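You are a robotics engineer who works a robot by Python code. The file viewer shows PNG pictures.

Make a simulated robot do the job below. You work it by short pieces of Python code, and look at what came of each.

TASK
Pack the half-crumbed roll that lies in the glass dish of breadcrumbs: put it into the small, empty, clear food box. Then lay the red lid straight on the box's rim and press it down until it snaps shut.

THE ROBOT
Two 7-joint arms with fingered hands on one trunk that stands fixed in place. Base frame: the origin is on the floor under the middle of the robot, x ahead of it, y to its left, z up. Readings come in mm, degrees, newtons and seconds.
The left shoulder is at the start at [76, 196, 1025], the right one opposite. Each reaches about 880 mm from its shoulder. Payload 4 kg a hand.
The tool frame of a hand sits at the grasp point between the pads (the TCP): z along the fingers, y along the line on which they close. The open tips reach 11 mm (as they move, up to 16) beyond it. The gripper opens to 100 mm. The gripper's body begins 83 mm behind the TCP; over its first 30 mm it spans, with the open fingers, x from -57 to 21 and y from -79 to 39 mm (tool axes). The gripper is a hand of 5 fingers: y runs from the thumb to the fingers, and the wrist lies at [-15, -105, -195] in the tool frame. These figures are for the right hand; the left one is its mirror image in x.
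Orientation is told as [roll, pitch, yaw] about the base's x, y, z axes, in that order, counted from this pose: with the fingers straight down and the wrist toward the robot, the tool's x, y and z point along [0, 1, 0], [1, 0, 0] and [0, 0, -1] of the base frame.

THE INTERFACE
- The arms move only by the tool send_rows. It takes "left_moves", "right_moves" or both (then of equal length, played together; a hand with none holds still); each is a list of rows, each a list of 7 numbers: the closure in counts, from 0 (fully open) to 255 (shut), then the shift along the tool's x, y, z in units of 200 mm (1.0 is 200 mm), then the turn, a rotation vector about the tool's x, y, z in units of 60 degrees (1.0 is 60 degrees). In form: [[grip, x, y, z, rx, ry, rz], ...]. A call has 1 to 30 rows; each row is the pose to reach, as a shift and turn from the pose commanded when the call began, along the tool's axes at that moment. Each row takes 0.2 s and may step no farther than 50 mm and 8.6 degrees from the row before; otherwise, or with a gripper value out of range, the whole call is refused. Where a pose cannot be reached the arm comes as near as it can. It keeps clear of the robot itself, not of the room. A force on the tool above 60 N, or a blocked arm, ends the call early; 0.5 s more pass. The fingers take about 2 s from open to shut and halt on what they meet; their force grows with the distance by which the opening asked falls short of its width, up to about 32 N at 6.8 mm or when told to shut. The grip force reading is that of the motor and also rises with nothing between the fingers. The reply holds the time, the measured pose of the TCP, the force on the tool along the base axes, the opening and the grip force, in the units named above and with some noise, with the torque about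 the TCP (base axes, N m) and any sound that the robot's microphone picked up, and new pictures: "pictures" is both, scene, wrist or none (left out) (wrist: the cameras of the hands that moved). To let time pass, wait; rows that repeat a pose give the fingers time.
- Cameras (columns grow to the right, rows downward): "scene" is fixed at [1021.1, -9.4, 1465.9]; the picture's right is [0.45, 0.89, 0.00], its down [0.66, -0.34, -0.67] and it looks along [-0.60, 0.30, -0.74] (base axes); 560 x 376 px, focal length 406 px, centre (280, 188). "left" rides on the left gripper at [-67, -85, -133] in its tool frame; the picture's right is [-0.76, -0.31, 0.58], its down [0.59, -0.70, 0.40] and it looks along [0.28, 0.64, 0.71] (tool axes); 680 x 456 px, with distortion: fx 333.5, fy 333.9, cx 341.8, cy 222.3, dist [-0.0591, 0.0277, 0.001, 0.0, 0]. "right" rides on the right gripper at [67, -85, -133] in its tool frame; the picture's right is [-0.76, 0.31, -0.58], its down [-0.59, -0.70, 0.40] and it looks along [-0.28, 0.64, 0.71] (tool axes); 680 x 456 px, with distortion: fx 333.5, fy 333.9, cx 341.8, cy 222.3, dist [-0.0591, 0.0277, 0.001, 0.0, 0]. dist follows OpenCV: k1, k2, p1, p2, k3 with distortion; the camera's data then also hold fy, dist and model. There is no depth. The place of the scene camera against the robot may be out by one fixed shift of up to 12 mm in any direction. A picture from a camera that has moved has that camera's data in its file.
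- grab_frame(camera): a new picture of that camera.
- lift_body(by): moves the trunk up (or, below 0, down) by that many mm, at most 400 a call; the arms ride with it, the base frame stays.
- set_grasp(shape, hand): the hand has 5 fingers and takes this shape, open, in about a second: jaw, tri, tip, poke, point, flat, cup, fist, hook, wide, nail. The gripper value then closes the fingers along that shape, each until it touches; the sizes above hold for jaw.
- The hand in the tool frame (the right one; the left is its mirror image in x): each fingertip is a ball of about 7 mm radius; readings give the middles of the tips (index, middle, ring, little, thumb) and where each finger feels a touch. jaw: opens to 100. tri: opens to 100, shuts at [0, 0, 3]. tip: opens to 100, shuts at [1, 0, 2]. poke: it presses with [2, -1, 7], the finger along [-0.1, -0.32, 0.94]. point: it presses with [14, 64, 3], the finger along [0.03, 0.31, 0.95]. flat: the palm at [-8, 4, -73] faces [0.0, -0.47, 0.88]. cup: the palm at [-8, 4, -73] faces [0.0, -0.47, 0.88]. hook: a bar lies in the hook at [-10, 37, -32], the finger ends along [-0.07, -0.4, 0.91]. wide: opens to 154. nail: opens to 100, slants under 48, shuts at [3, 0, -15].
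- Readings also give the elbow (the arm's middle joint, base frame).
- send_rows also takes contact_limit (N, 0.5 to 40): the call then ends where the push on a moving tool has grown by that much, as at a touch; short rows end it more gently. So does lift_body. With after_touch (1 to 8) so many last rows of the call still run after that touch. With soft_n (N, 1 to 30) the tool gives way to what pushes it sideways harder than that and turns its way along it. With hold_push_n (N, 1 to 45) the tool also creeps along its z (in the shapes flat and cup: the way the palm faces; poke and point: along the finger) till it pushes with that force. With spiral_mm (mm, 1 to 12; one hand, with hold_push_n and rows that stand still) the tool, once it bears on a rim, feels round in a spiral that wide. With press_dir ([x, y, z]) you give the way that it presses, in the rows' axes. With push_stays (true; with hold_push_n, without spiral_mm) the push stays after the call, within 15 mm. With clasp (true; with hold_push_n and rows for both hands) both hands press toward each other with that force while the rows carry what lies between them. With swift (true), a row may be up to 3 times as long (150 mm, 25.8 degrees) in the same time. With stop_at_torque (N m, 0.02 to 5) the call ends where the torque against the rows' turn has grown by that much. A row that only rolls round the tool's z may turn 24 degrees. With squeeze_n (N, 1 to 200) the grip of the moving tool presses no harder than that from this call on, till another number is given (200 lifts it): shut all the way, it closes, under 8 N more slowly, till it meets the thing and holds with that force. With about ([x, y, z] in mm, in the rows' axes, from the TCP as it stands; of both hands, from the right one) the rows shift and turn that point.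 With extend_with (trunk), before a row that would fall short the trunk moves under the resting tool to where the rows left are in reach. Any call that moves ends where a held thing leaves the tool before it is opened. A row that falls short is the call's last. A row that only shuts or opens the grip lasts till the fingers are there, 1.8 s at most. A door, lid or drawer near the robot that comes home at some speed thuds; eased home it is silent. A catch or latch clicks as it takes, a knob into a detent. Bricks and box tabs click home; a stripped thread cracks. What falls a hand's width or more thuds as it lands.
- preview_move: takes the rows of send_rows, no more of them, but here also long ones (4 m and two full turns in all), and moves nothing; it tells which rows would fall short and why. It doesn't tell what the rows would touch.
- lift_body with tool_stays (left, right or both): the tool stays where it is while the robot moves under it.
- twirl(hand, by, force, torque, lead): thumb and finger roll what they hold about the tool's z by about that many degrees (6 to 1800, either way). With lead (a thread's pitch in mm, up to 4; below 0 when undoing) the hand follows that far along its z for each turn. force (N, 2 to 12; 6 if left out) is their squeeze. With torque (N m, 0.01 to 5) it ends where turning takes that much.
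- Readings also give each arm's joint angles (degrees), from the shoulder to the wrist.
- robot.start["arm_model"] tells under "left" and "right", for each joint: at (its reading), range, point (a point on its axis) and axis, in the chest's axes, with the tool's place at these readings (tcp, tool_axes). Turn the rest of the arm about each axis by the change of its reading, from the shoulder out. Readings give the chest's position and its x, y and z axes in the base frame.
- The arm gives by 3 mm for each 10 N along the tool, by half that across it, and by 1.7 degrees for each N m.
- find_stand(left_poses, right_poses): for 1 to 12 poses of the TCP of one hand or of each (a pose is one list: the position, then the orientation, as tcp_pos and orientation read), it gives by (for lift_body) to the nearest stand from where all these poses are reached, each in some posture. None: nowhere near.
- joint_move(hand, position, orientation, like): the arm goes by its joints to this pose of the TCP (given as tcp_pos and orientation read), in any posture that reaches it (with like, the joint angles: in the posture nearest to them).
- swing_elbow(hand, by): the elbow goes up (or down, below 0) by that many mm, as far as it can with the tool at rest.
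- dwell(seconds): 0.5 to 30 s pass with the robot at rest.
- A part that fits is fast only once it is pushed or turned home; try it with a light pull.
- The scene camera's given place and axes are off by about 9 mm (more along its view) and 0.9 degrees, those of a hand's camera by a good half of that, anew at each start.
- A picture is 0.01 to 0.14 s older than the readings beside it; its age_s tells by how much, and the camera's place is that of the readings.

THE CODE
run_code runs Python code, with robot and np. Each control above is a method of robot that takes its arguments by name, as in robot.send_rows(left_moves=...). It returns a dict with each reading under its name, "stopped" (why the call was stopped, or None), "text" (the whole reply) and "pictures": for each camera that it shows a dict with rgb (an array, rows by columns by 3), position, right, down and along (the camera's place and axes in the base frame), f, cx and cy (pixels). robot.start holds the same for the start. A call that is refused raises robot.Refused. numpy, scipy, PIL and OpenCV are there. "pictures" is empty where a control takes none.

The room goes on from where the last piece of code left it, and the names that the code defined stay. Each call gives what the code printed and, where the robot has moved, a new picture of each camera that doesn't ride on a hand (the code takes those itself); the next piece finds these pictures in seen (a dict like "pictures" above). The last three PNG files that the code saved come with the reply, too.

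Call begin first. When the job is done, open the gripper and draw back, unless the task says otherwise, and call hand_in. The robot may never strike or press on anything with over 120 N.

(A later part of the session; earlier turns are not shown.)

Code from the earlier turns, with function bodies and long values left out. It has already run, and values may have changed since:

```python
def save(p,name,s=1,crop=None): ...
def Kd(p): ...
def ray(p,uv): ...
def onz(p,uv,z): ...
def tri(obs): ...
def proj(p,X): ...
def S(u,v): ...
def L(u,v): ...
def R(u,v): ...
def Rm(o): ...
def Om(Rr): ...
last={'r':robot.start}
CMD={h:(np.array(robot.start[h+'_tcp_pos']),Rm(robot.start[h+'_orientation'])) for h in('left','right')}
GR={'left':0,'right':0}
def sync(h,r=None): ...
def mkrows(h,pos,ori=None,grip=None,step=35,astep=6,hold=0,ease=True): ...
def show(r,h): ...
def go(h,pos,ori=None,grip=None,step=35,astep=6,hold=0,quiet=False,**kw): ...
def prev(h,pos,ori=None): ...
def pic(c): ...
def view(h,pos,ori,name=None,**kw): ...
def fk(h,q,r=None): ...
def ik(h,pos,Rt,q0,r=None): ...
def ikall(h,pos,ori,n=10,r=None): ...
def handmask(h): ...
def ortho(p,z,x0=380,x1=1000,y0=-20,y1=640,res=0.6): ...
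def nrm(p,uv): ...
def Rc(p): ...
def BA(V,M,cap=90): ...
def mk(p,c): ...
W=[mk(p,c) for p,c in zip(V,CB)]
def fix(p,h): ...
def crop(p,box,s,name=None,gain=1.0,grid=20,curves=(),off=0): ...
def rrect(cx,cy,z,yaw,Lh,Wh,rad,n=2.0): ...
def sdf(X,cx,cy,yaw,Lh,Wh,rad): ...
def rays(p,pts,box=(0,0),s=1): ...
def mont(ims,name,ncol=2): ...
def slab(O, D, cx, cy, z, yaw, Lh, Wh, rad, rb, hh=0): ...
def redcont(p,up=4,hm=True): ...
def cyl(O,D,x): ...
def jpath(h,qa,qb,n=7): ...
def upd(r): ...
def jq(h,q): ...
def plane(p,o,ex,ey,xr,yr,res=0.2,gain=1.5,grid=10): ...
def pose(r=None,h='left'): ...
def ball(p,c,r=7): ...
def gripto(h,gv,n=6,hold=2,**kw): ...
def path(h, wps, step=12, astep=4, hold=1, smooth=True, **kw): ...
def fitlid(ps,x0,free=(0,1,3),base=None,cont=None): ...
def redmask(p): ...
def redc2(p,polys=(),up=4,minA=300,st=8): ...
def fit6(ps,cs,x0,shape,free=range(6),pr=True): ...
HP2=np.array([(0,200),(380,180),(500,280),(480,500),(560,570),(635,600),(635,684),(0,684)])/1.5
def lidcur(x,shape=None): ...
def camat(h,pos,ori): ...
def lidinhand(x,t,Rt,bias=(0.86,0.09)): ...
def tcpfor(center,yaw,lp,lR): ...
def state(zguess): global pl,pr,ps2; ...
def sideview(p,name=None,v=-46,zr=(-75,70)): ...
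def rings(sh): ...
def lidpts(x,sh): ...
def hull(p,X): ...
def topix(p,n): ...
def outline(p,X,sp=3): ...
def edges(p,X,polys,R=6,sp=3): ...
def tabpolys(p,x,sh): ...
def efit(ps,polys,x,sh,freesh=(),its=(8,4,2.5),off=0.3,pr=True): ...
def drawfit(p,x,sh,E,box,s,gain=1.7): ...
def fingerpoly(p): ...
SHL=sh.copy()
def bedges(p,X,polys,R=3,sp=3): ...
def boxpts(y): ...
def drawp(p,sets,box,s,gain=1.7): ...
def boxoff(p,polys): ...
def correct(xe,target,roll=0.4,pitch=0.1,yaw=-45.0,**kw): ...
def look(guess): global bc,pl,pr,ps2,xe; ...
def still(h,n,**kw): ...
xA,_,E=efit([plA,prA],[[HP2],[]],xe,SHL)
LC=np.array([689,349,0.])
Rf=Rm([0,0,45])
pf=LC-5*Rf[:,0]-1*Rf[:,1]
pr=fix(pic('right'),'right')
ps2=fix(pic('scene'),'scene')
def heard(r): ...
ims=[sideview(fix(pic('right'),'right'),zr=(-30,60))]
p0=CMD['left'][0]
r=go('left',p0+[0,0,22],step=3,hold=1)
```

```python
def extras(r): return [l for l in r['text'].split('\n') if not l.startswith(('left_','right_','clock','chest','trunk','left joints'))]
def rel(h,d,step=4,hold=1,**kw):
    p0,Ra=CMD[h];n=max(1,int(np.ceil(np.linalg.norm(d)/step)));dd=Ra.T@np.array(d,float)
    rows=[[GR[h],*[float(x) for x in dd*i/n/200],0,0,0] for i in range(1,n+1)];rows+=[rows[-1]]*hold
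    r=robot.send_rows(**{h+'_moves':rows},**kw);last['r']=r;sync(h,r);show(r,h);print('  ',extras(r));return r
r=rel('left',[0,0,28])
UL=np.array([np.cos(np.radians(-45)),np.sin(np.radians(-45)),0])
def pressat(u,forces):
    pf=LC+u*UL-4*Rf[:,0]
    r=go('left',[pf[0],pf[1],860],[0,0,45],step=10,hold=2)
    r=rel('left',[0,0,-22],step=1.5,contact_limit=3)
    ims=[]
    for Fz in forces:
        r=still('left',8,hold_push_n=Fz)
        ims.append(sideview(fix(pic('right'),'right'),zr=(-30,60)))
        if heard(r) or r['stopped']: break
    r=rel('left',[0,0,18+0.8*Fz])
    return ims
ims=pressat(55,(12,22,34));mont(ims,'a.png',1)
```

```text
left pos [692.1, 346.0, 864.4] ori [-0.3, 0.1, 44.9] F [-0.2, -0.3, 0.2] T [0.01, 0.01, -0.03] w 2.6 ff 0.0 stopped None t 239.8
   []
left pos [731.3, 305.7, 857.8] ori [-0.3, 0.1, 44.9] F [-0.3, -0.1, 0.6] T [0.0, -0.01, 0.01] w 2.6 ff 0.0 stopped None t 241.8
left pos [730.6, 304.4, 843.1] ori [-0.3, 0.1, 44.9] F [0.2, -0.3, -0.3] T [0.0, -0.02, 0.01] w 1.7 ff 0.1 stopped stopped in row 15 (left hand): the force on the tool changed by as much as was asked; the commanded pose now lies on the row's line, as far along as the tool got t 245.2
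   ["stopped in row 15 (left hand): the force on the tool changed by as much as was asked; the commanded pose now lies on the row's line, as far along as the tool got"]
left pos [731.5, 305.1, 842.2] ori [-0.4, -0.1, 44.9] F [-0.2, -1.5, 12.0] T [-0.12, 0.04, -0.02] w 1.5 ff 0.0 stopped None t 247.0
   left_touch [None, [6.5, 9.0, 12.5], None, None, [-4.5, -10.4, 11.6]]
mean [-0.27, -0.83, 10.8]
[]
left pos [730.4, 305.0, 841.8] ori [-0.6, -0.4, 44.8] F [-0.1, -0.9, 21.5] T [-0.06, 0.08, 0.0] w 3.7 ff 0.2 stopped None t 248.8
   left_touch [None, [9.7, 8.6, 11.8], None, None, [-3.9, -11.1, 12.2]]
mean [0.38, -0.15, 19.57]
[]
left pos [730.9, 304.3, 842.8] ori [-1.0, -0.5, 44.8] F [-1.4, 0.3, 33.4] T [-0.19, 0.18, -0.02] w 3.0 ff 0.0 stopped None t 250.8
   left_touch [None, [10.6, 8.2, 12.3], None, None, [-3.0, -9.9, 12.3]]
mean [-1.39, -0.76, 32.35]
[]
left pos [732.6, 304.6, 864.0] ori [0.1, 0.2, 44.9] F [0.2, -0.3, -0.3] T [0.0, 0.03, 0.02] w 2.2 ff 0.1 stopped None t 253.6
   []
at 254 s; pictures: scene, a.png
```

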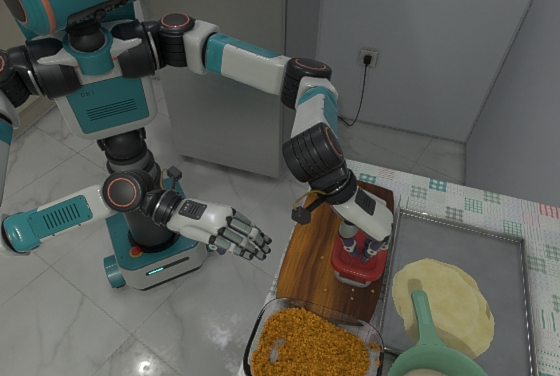

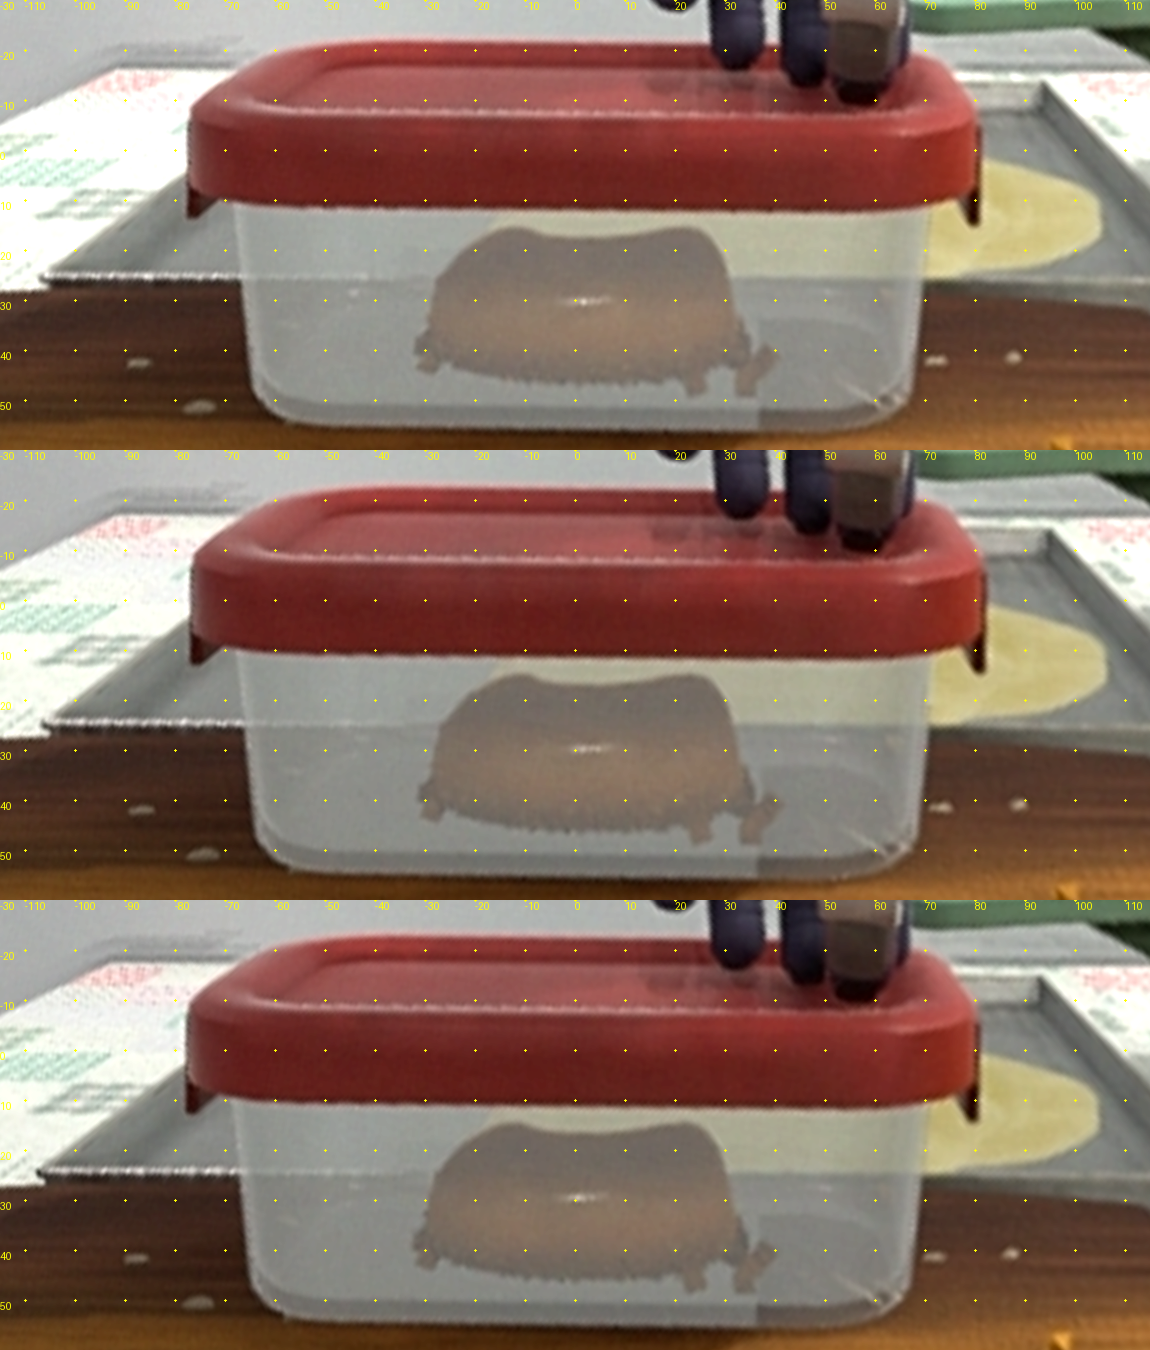

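```python
ims=pressat(-44,(15,34))
r=go('left',[LC[0],LC[1],880],[0,0,45],step=12,hold=1)
r=robot.set_grasp(shape='wide',hand='left');last['r']=r;GR['left']=0;print(extras(r))
r=gripto('left',60,n=1,hold=2)
plB=fix(pic('left'),'left');prB=fix(pic('right'),'right');ims.append(sideview(prB,zr=(-30,60)));mont(ims,'a.png',1)
xB,_,E=efit([plB,prB],[[HP2],[]],xA,SHL)
```

```text
left pos [659.2, 376.6, 859.8] ori [0.1, 0.2, 44.9] F [0.0, 0.0, 0.6] T [-0.02, 0.01, -0.01] w 2.2 ff 0.0 stopped None t 256.3
left pos [659.4, 379.0, 843.5] ori [0.1, 0.2, 44.9] F [0.3, -0.3, 0.0] T [0.0, 0.0, 0.0] w 2.2 ff 0.0 stopped stopped in row 13 (left hand): the force on the tool changed by as much as was asked; the commanded pose now lies on the row's line, as far along as the tool got t 259.5
   ["stopped in row 13 (left hand): the force on the tool changed by as much as was asked; the commanded pose now lies on the row's line, as far along as the tool got"]
left pos [659.9, 378.1, 842.3] ori [-0.1, -0.2, 44.9] F [-1.4, -0.5, 16.1] T [-0.04, 0.07, -0.02] w 1.3 ff 0.1 stopped None t 261.3
   left_touch [None, [9.0, 8.0, 12.9], [30.7, 9.8, 8.4], None, [-4.0, -10.3, 12.3]]
mean [-0.93, 0.05, 13.29]
[]
left pos [659.6, 378.1, 841.9] ori [-0.8, -0.9, 44.8] F [-4.9, 0.3, 34.2] T [-0.16, 0.2, 0.0] w 2.4 ff 0.1 stopped None t 263.4
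   left_touch [None, [11.0, 7.5, 12.1], [31.5, 10.2, 6.8], None, [-3.6, -9.7, 11.8]]
mean [-2.14, -0.61, 31.05]
[]
left pos [659.8, 378.0, 865.3] ori [0.0, -0.2, 44.8] F [-0.3, -0.3, -0.1] T [-0.02, 0.03, 0.01] w 3.0 ff 0.1 stopped None t 266.8
   []
left pos [688.7, 350.0, 880.7] ori [0.2, 0.0, 45.2] F [0.0, -0.3, 1.0] T [-0.01, 0.0, 0.03] w 3.0 ff 0.0 stopped None t 268.0
[]
left pos [688.5, 350.5, 880.5] ori [0.2, 0.0, 45.2] F [-0.6, 0.5, 0.1] T [0.01, 0.01, -0.03] w 119.8 ff 0.0 stopped None t 270.6
[[-5.8, 64.1, -6.7], [11.2, 66.0, -2.1], [26.7, 65.6, -4.7], [42.9, 63.0, -26.3], [0.0, -66.5, -1.4]] [-0.13, 0.01, -0.09]
efit [687.31, 347.55, 818.55, 0.67, 0.16, -45.1] uv 0.66 -2.22 sh [84.4 48.2 30.4 15.4 -0.1] off [ 0.  -0.   0.9 -0.7] med 0.13 [128, 116]
at 271 s; pictures: scene, a.png
```

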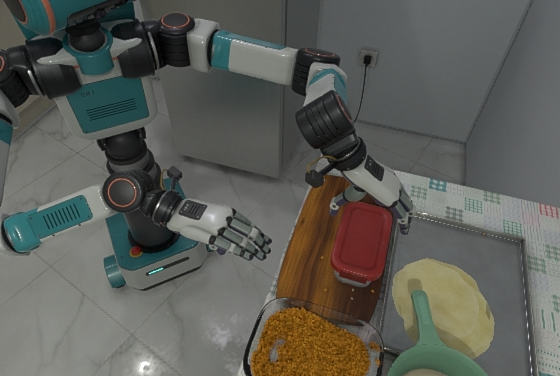

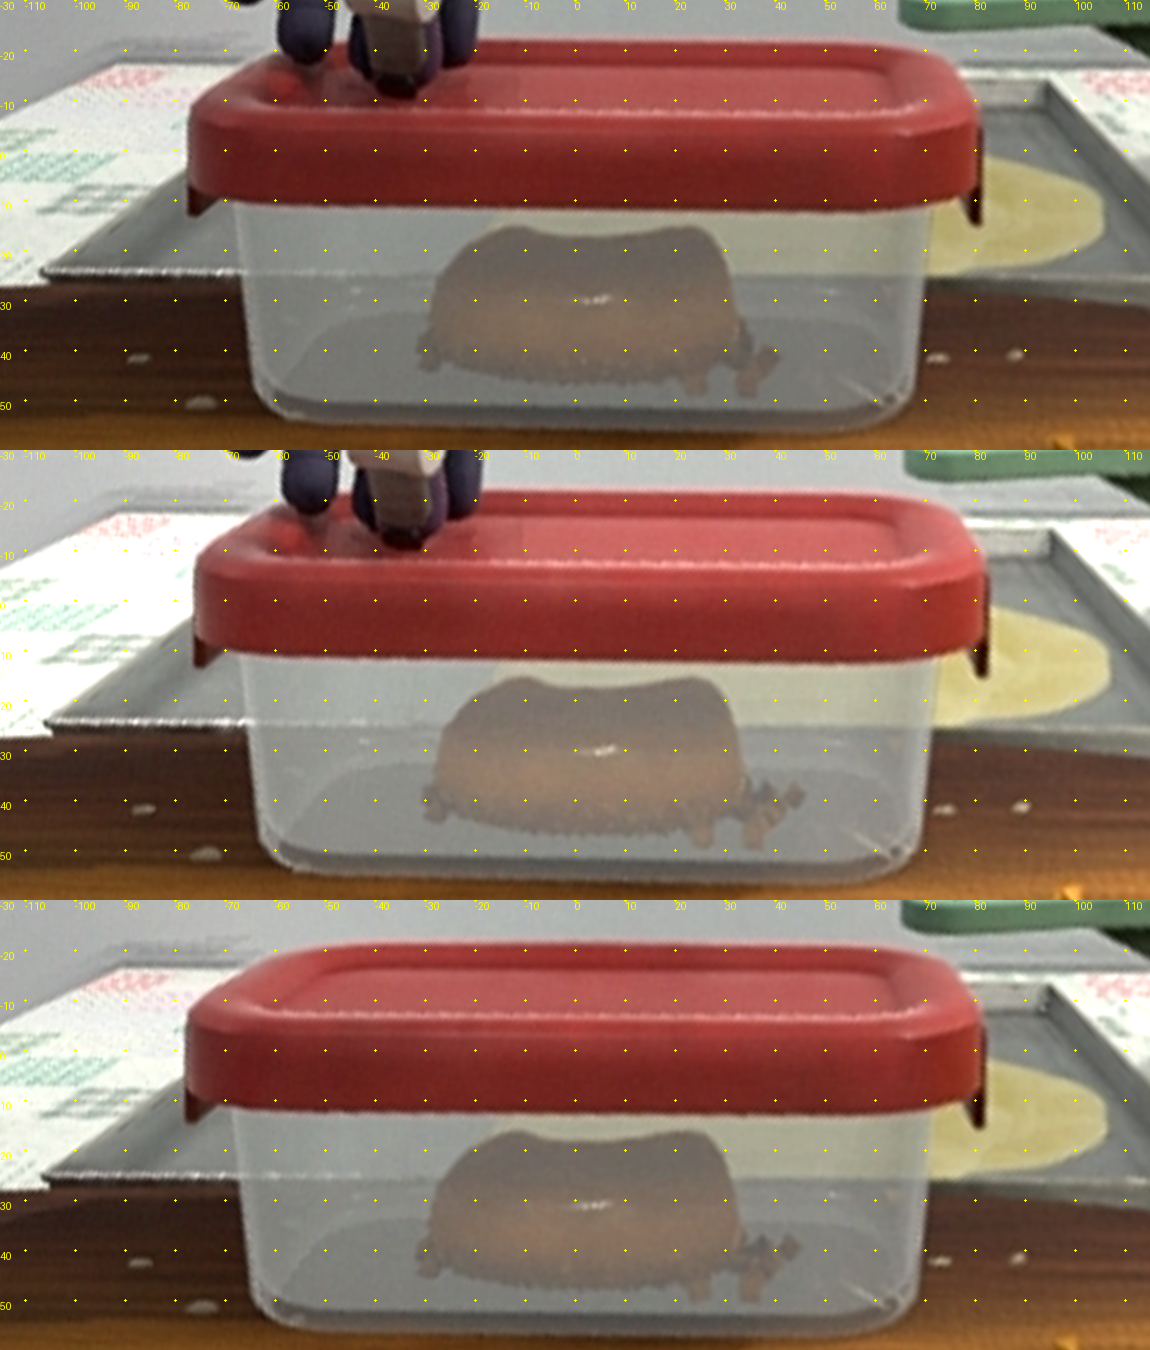

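```python
pg=np.array([688,348.3,0])-1.5*Rf[:,1]-2*Rf[:,0]
r=go('left',[pg[0],pg[1],829],[0,0,45],step=6,hold=2,contact_limit=4)
r=gripto('left',86,n=3,hold=3,squeeze_n=10);print(extras(r))
r=gripto('left',110,n=4,hold=4,squeeze_n=10);print(extras(r))
ims=[sideview(fix(pic('right'),'right'),zr=(-35,60))]
r=rel('left',[0,0,8],step=1,hold=4);print(r['left_mean force'])
ims.append(sideview(fix(pic('right'),'right'),zr=(-35,60)));mont(ims,'a.png',1)
```

```text
left pos [688.4, 344.8, 827.7] ori [0.2, 0.0, 45.2] F [0.1, -0.5, 0.7] T [-0.04, 0.01, -0.01] w 119.8 ff 0.0 stopped None t 273.9
left pos [688.5, 345.0, 827.9] ori [0.1, 0.0, 45.2] F [0.6, 0.3, 0.8] T [0.03, 0.02, 0.0] w 101.4 ff 0.1 stopped None t 276.6
   left_touch [[-5.8, 48.5, -5.1], None, None, None, None]
[[-6.5, 56.7, -0.5], [10.6, 57.7, 2.9], [26.8, 58.4, -1.1], [44.0, 53.8, -21.1], [-0.2, -58.9, 2.6]] [0.16, 0.06, -0.17]
[]
left pos [688.2, 345.8, 829.4] ori [0.1, -0.1, 45.2] F [0.5, 0.1, 1.8] T [0.06, -0.07, 0.0] w 97.2 ff 9.9 stopped None t 278.4
   left_touch [[-8.2, 47.6, -5.1], [10.7, 47.8, 1.8], [28.2, 47.8, -5.1], None, [0.7, -49.8, 2.3]]
[[-6.1, 53.7, -0.6], [11.2, 53.7, 4.2], [26.8, 54.6, 0.5], [43.9, 48.4, -18.2], [0.2, -54.4, 4.4]] [0.56, 0.75, 0.83]
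[]
left pos [688.6, 348.5, 838.7] ori [0.2, 0.0, 45.2] F [0.5, -0.2, -1.1] T [-0.01, -0.01, -0.02] w 95.7 ff 9.7 stopped None t 281.1
   left_touch [[-5.3, 48.4, -3.6], [10.8, 47.7, 2.8], [27.9, 47.4, -5.2], None, [0.3, -49.6, 2.5]]
   []
[-0.06, 0.1, -1.69]
at 281 s; pictures: scene, a.png
```

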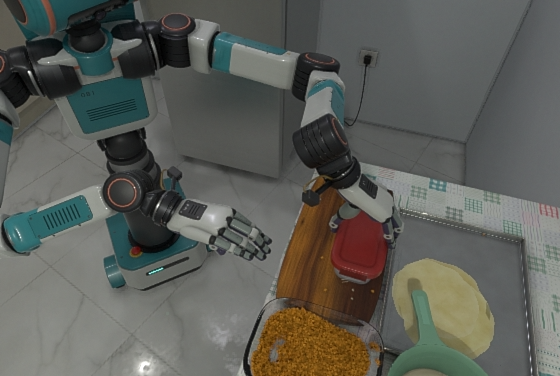

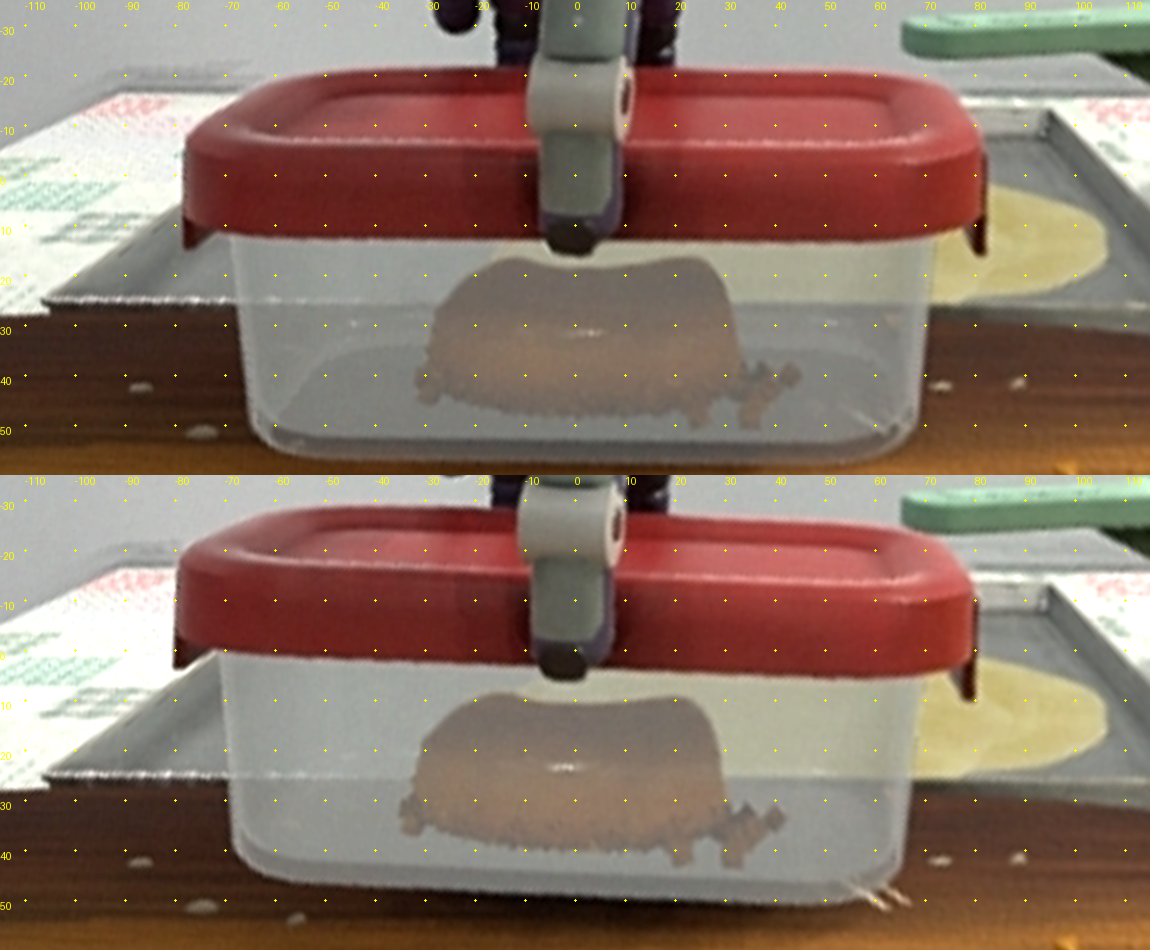

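```python
r=rel('left',[0,0,-11],step=0.7,contact_limit=3)
r=still('left',6,hold_push_n=2)
r=gripto('left',55,n=7,hold=2)
r=rel('left',[0,0,60],step=6)
plC=fix(pic('left'),'left');prC=fix(pic('right'),'right');sideview(prC,'a.png',zr=(-35,65))
xC,_,E=efit([plC,prC],[[HP2],[]],xA,SHL)
save(plC,'b.png',1.5)
```

```text
left pos [689.1, 345.9, 828.3] ori [0.1, -0.1, 45.2] F [0.3, -0.4, -0.1] T [-0.03, -0.06, 0.0] w 96.2 ff 10.2 stopped stopped in row 16 (left hand): the force on the tool changed by as much as was asked; the commanded pose now lies on the row's line, as far along as the tool got t 284.9
   left_touch [[-6.0, 47.1, -4.3], [11.7, 48.7, 1.4], [27.7, 48.2, -4.7], None, [0.0, -49.3, 2.3]]
   ["stopped in row 16 (left hand): the force on the tool changed by as much as was asked; the commanded pose now lies on the row's line, as far along as the tool got"]
left pos [689.1, 345.8, 828.3] ori [0.1, -0.1, 45.2] F [0.3, 0.9, -0.4] T [0.0, -0.05, 0.02] w 96.2 ff 9.9 stopped None t 286.2
   left_touch [[-6.4, 48.4, -4.4], [10.7, 48.0, 1.6], [27.5, 48.4, -3.5], None, [0.9, -50.2, 1.7]]
mean [-0.45, -0.16, 0.3]
[]
left pos [688.8, 345.5, 827.8] ori [0.2, 0.0, 45.2] F [0.3, -0.7, 0.4] T [0.02, 0.01, 0.01] w 119.7 ff 0.1 stopped None t 289.0
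[[-6.2, 66.2, -6.0], [11.1, 68.3, -2.2], [27.5, 68.6, -5.7], [43.6, 62.7, -28.3], [0.5, -67.4, -1.0]] [-0.19, -0.07, -0.04]
left pos [688.3, 347.0, 889.1] ori [0.1, 0.0, 45.2] F [0.0, 0.2, -0.4] T [0.02, -0.01, 0.0] w 119.7 ff 0.1 stopped None t 291.4
   []
efit [691.06, 350.87, 809.45, -0.65, 0.24, -45.53] uv 1.02 2.78 sh [84.4 48.2 30.4 15.4 -0.1] off [0.  0.  0.3 0.2] med 0.22 [114, 68]
at 291 s; pictures: scene, a.png, b.png
```

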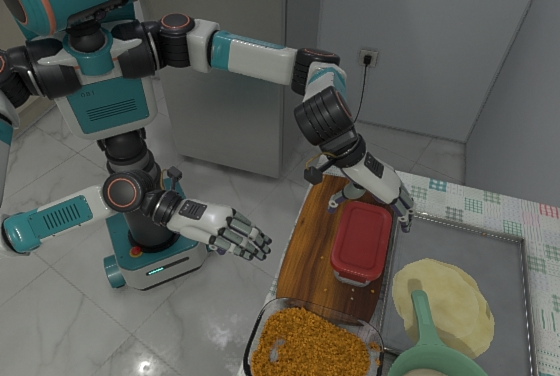

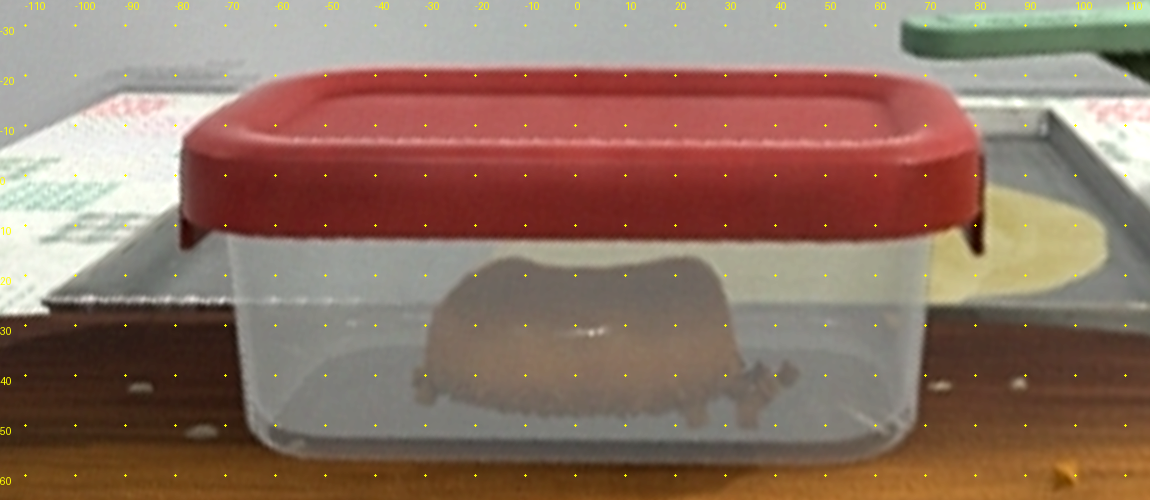

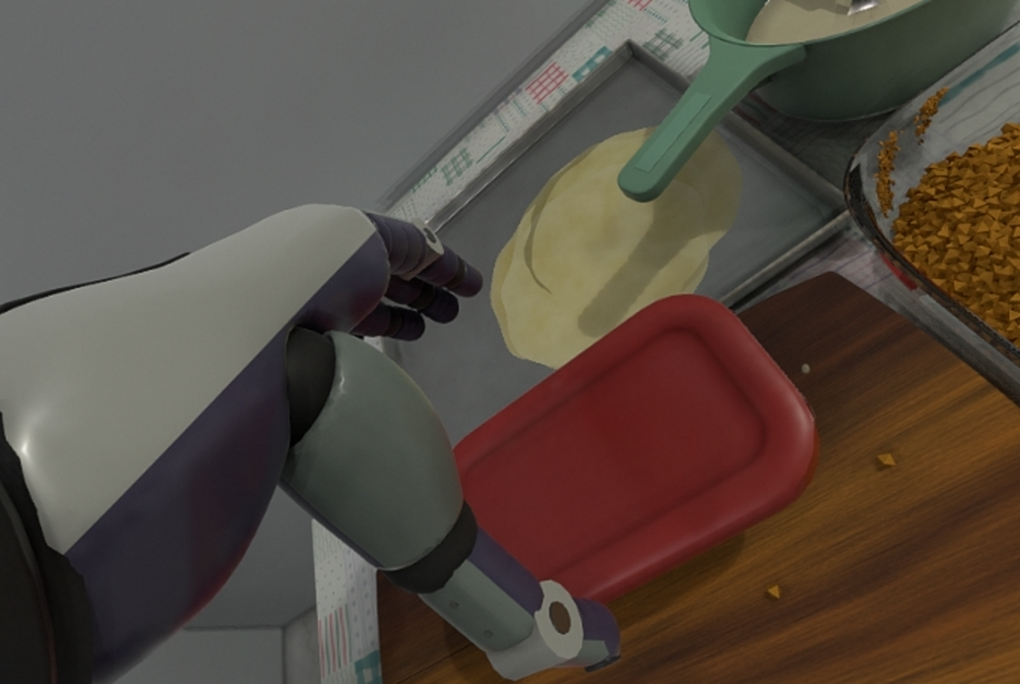

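```python
sync('right');sync('left')
go('right',[540,0,930],[0,-25,30],step=25)
go('right',[440,-200,1030],[0,0,0],step=30)
r=go('left',[660,360,960],[0,0,20],step=20,grip=0)
r=robot.set_grasp(shape='jaw',hand='left');last['r']=r;GR['left']=0
v1=view('left',[640,290,980],[0,0,-5],'a.png')
v2=view('left',[520,430,1000],[0,0,5],'b.png')
pE=fix(pic('scene'),'scene')
mont([crop(W[11],(230,130,560,376),2.4,None,1.3,grid=0),crop(pE,(230,130,560,376),2.4,None,1.3,grid=0)],'c.png')
```

```text
right pos [540.7, -0.7, 928.6] ori [0.2, -25.1, 29.8] F [0.5, 0.0, -0.1] T [0.0, 0.01, 0.01] w 99.9 ff 0.1 stopped None t 293.3
right pos [440.4, -201.0, 1029.5] ori [-0.2, 0.1, -0.2] F [0.0, -0.1, -0.3] T [-0.02, 0.04, -0.01] w 99.9 ff 0.1 stopped None t 295.5
left pos [662.1, 360.1, 960.8] ori [-0.3, -0.4, 19.9] F [0.4, 0.0, -0.7] T [0.01, 0.0, 0.0] w 153.1 ff 0.0 stopped None t 297.0
left pos [639.1, 288.6, 978.8] ori [-0.2, -0.1, -4.9] F [0.1, -0.3, -0.8] T [-0.01, 0.0, -0.03] w 99.9 ff 0.0 stopped None t 299.6
view 20 [ 547.9  230.5 1112.4] [103.1, 53.7, -55.9, 93.0, 71.6, -91.7, 28.5]
left pos [519.5, 430.4, 998.9] ori [0.1, -0.1, 5.0] F [-0.5, -0.5, 0.0] T [-0.02, -0.05, 0.0] w 99.9 ff 0.0 stopped None t 302.0
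view 21 [ 441.4  356.1 1130.3] [99.7, 78.7, -47.8, 104.2, 80.4, -94.9, 26.3]
at 302 s; pictures: scene, a.png, b.png, c.png
```

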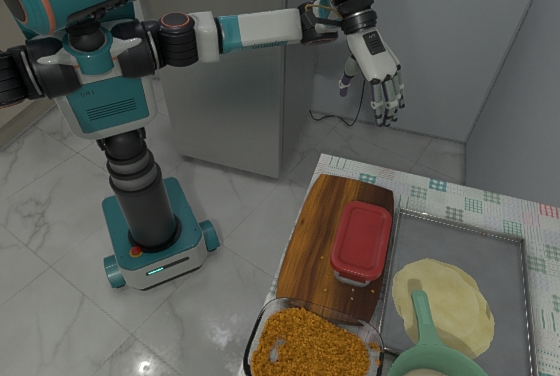

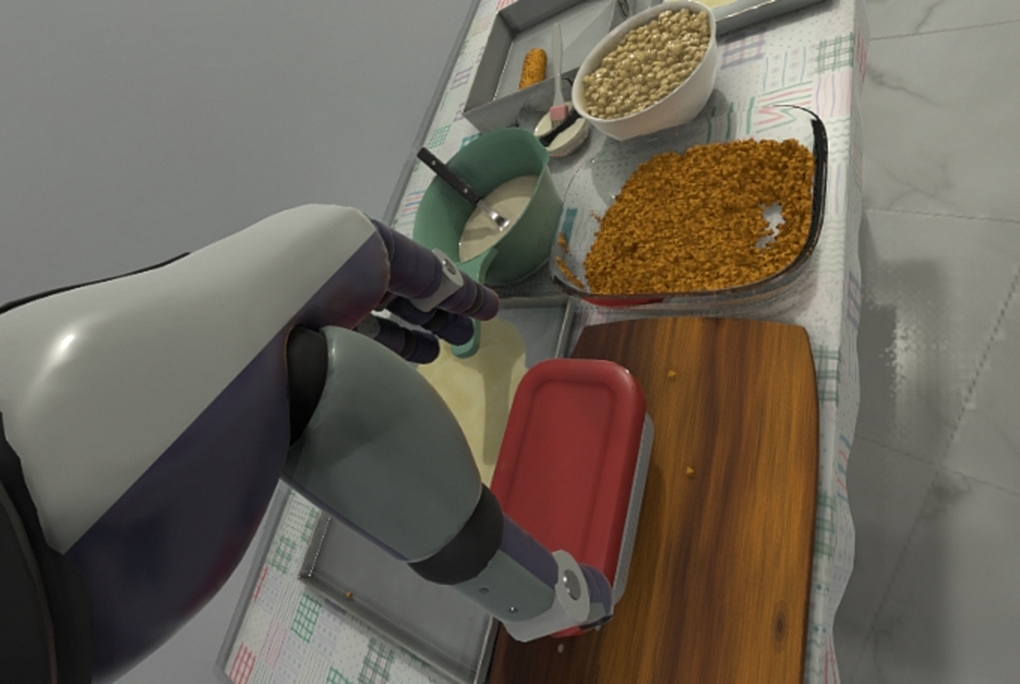

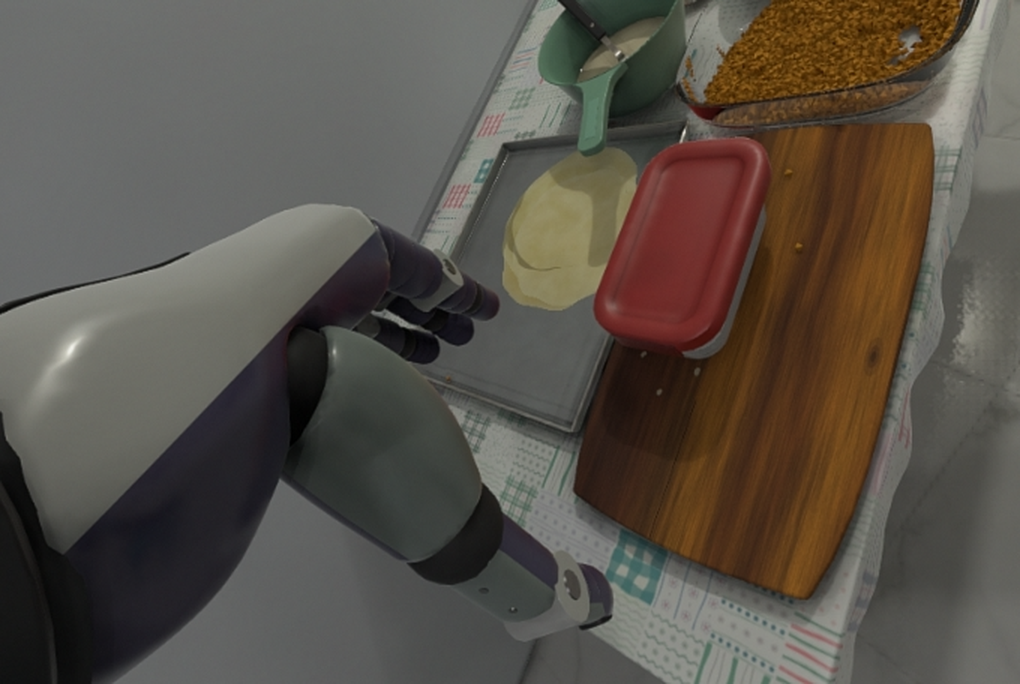

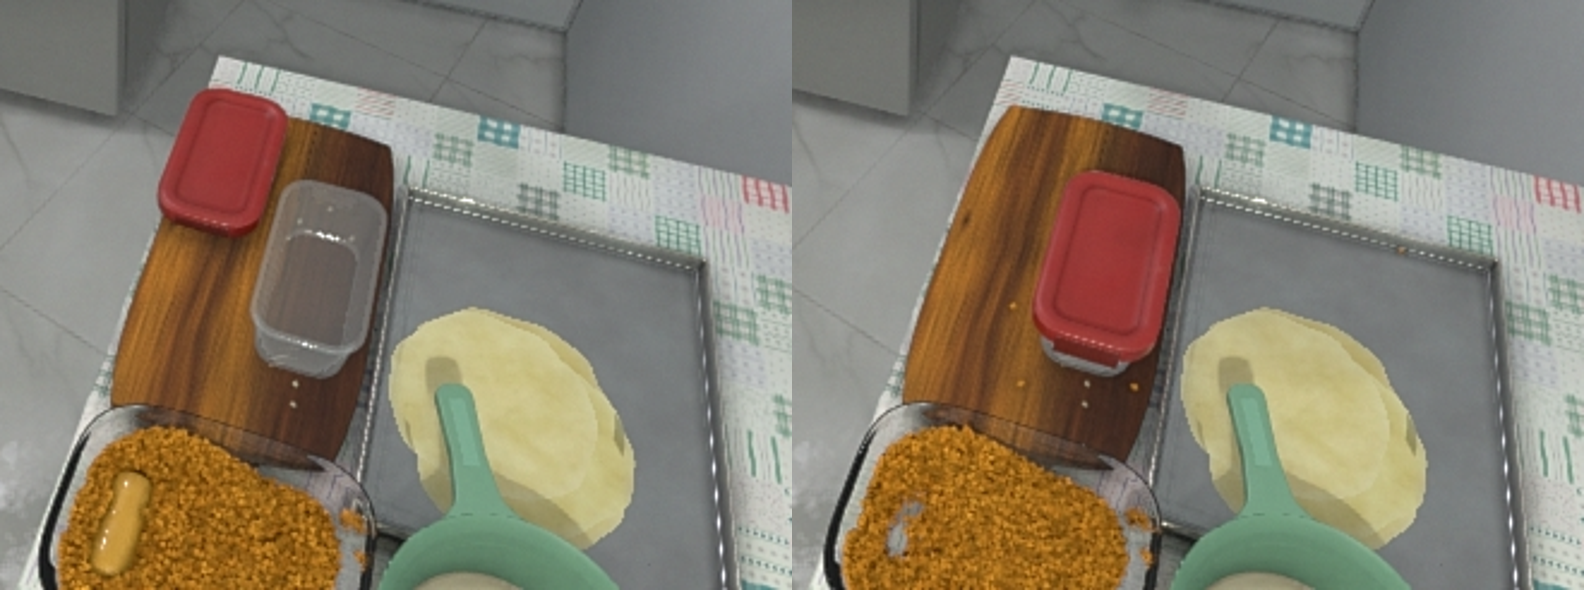

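Request:
hand_in()

```text
Handed in.
```

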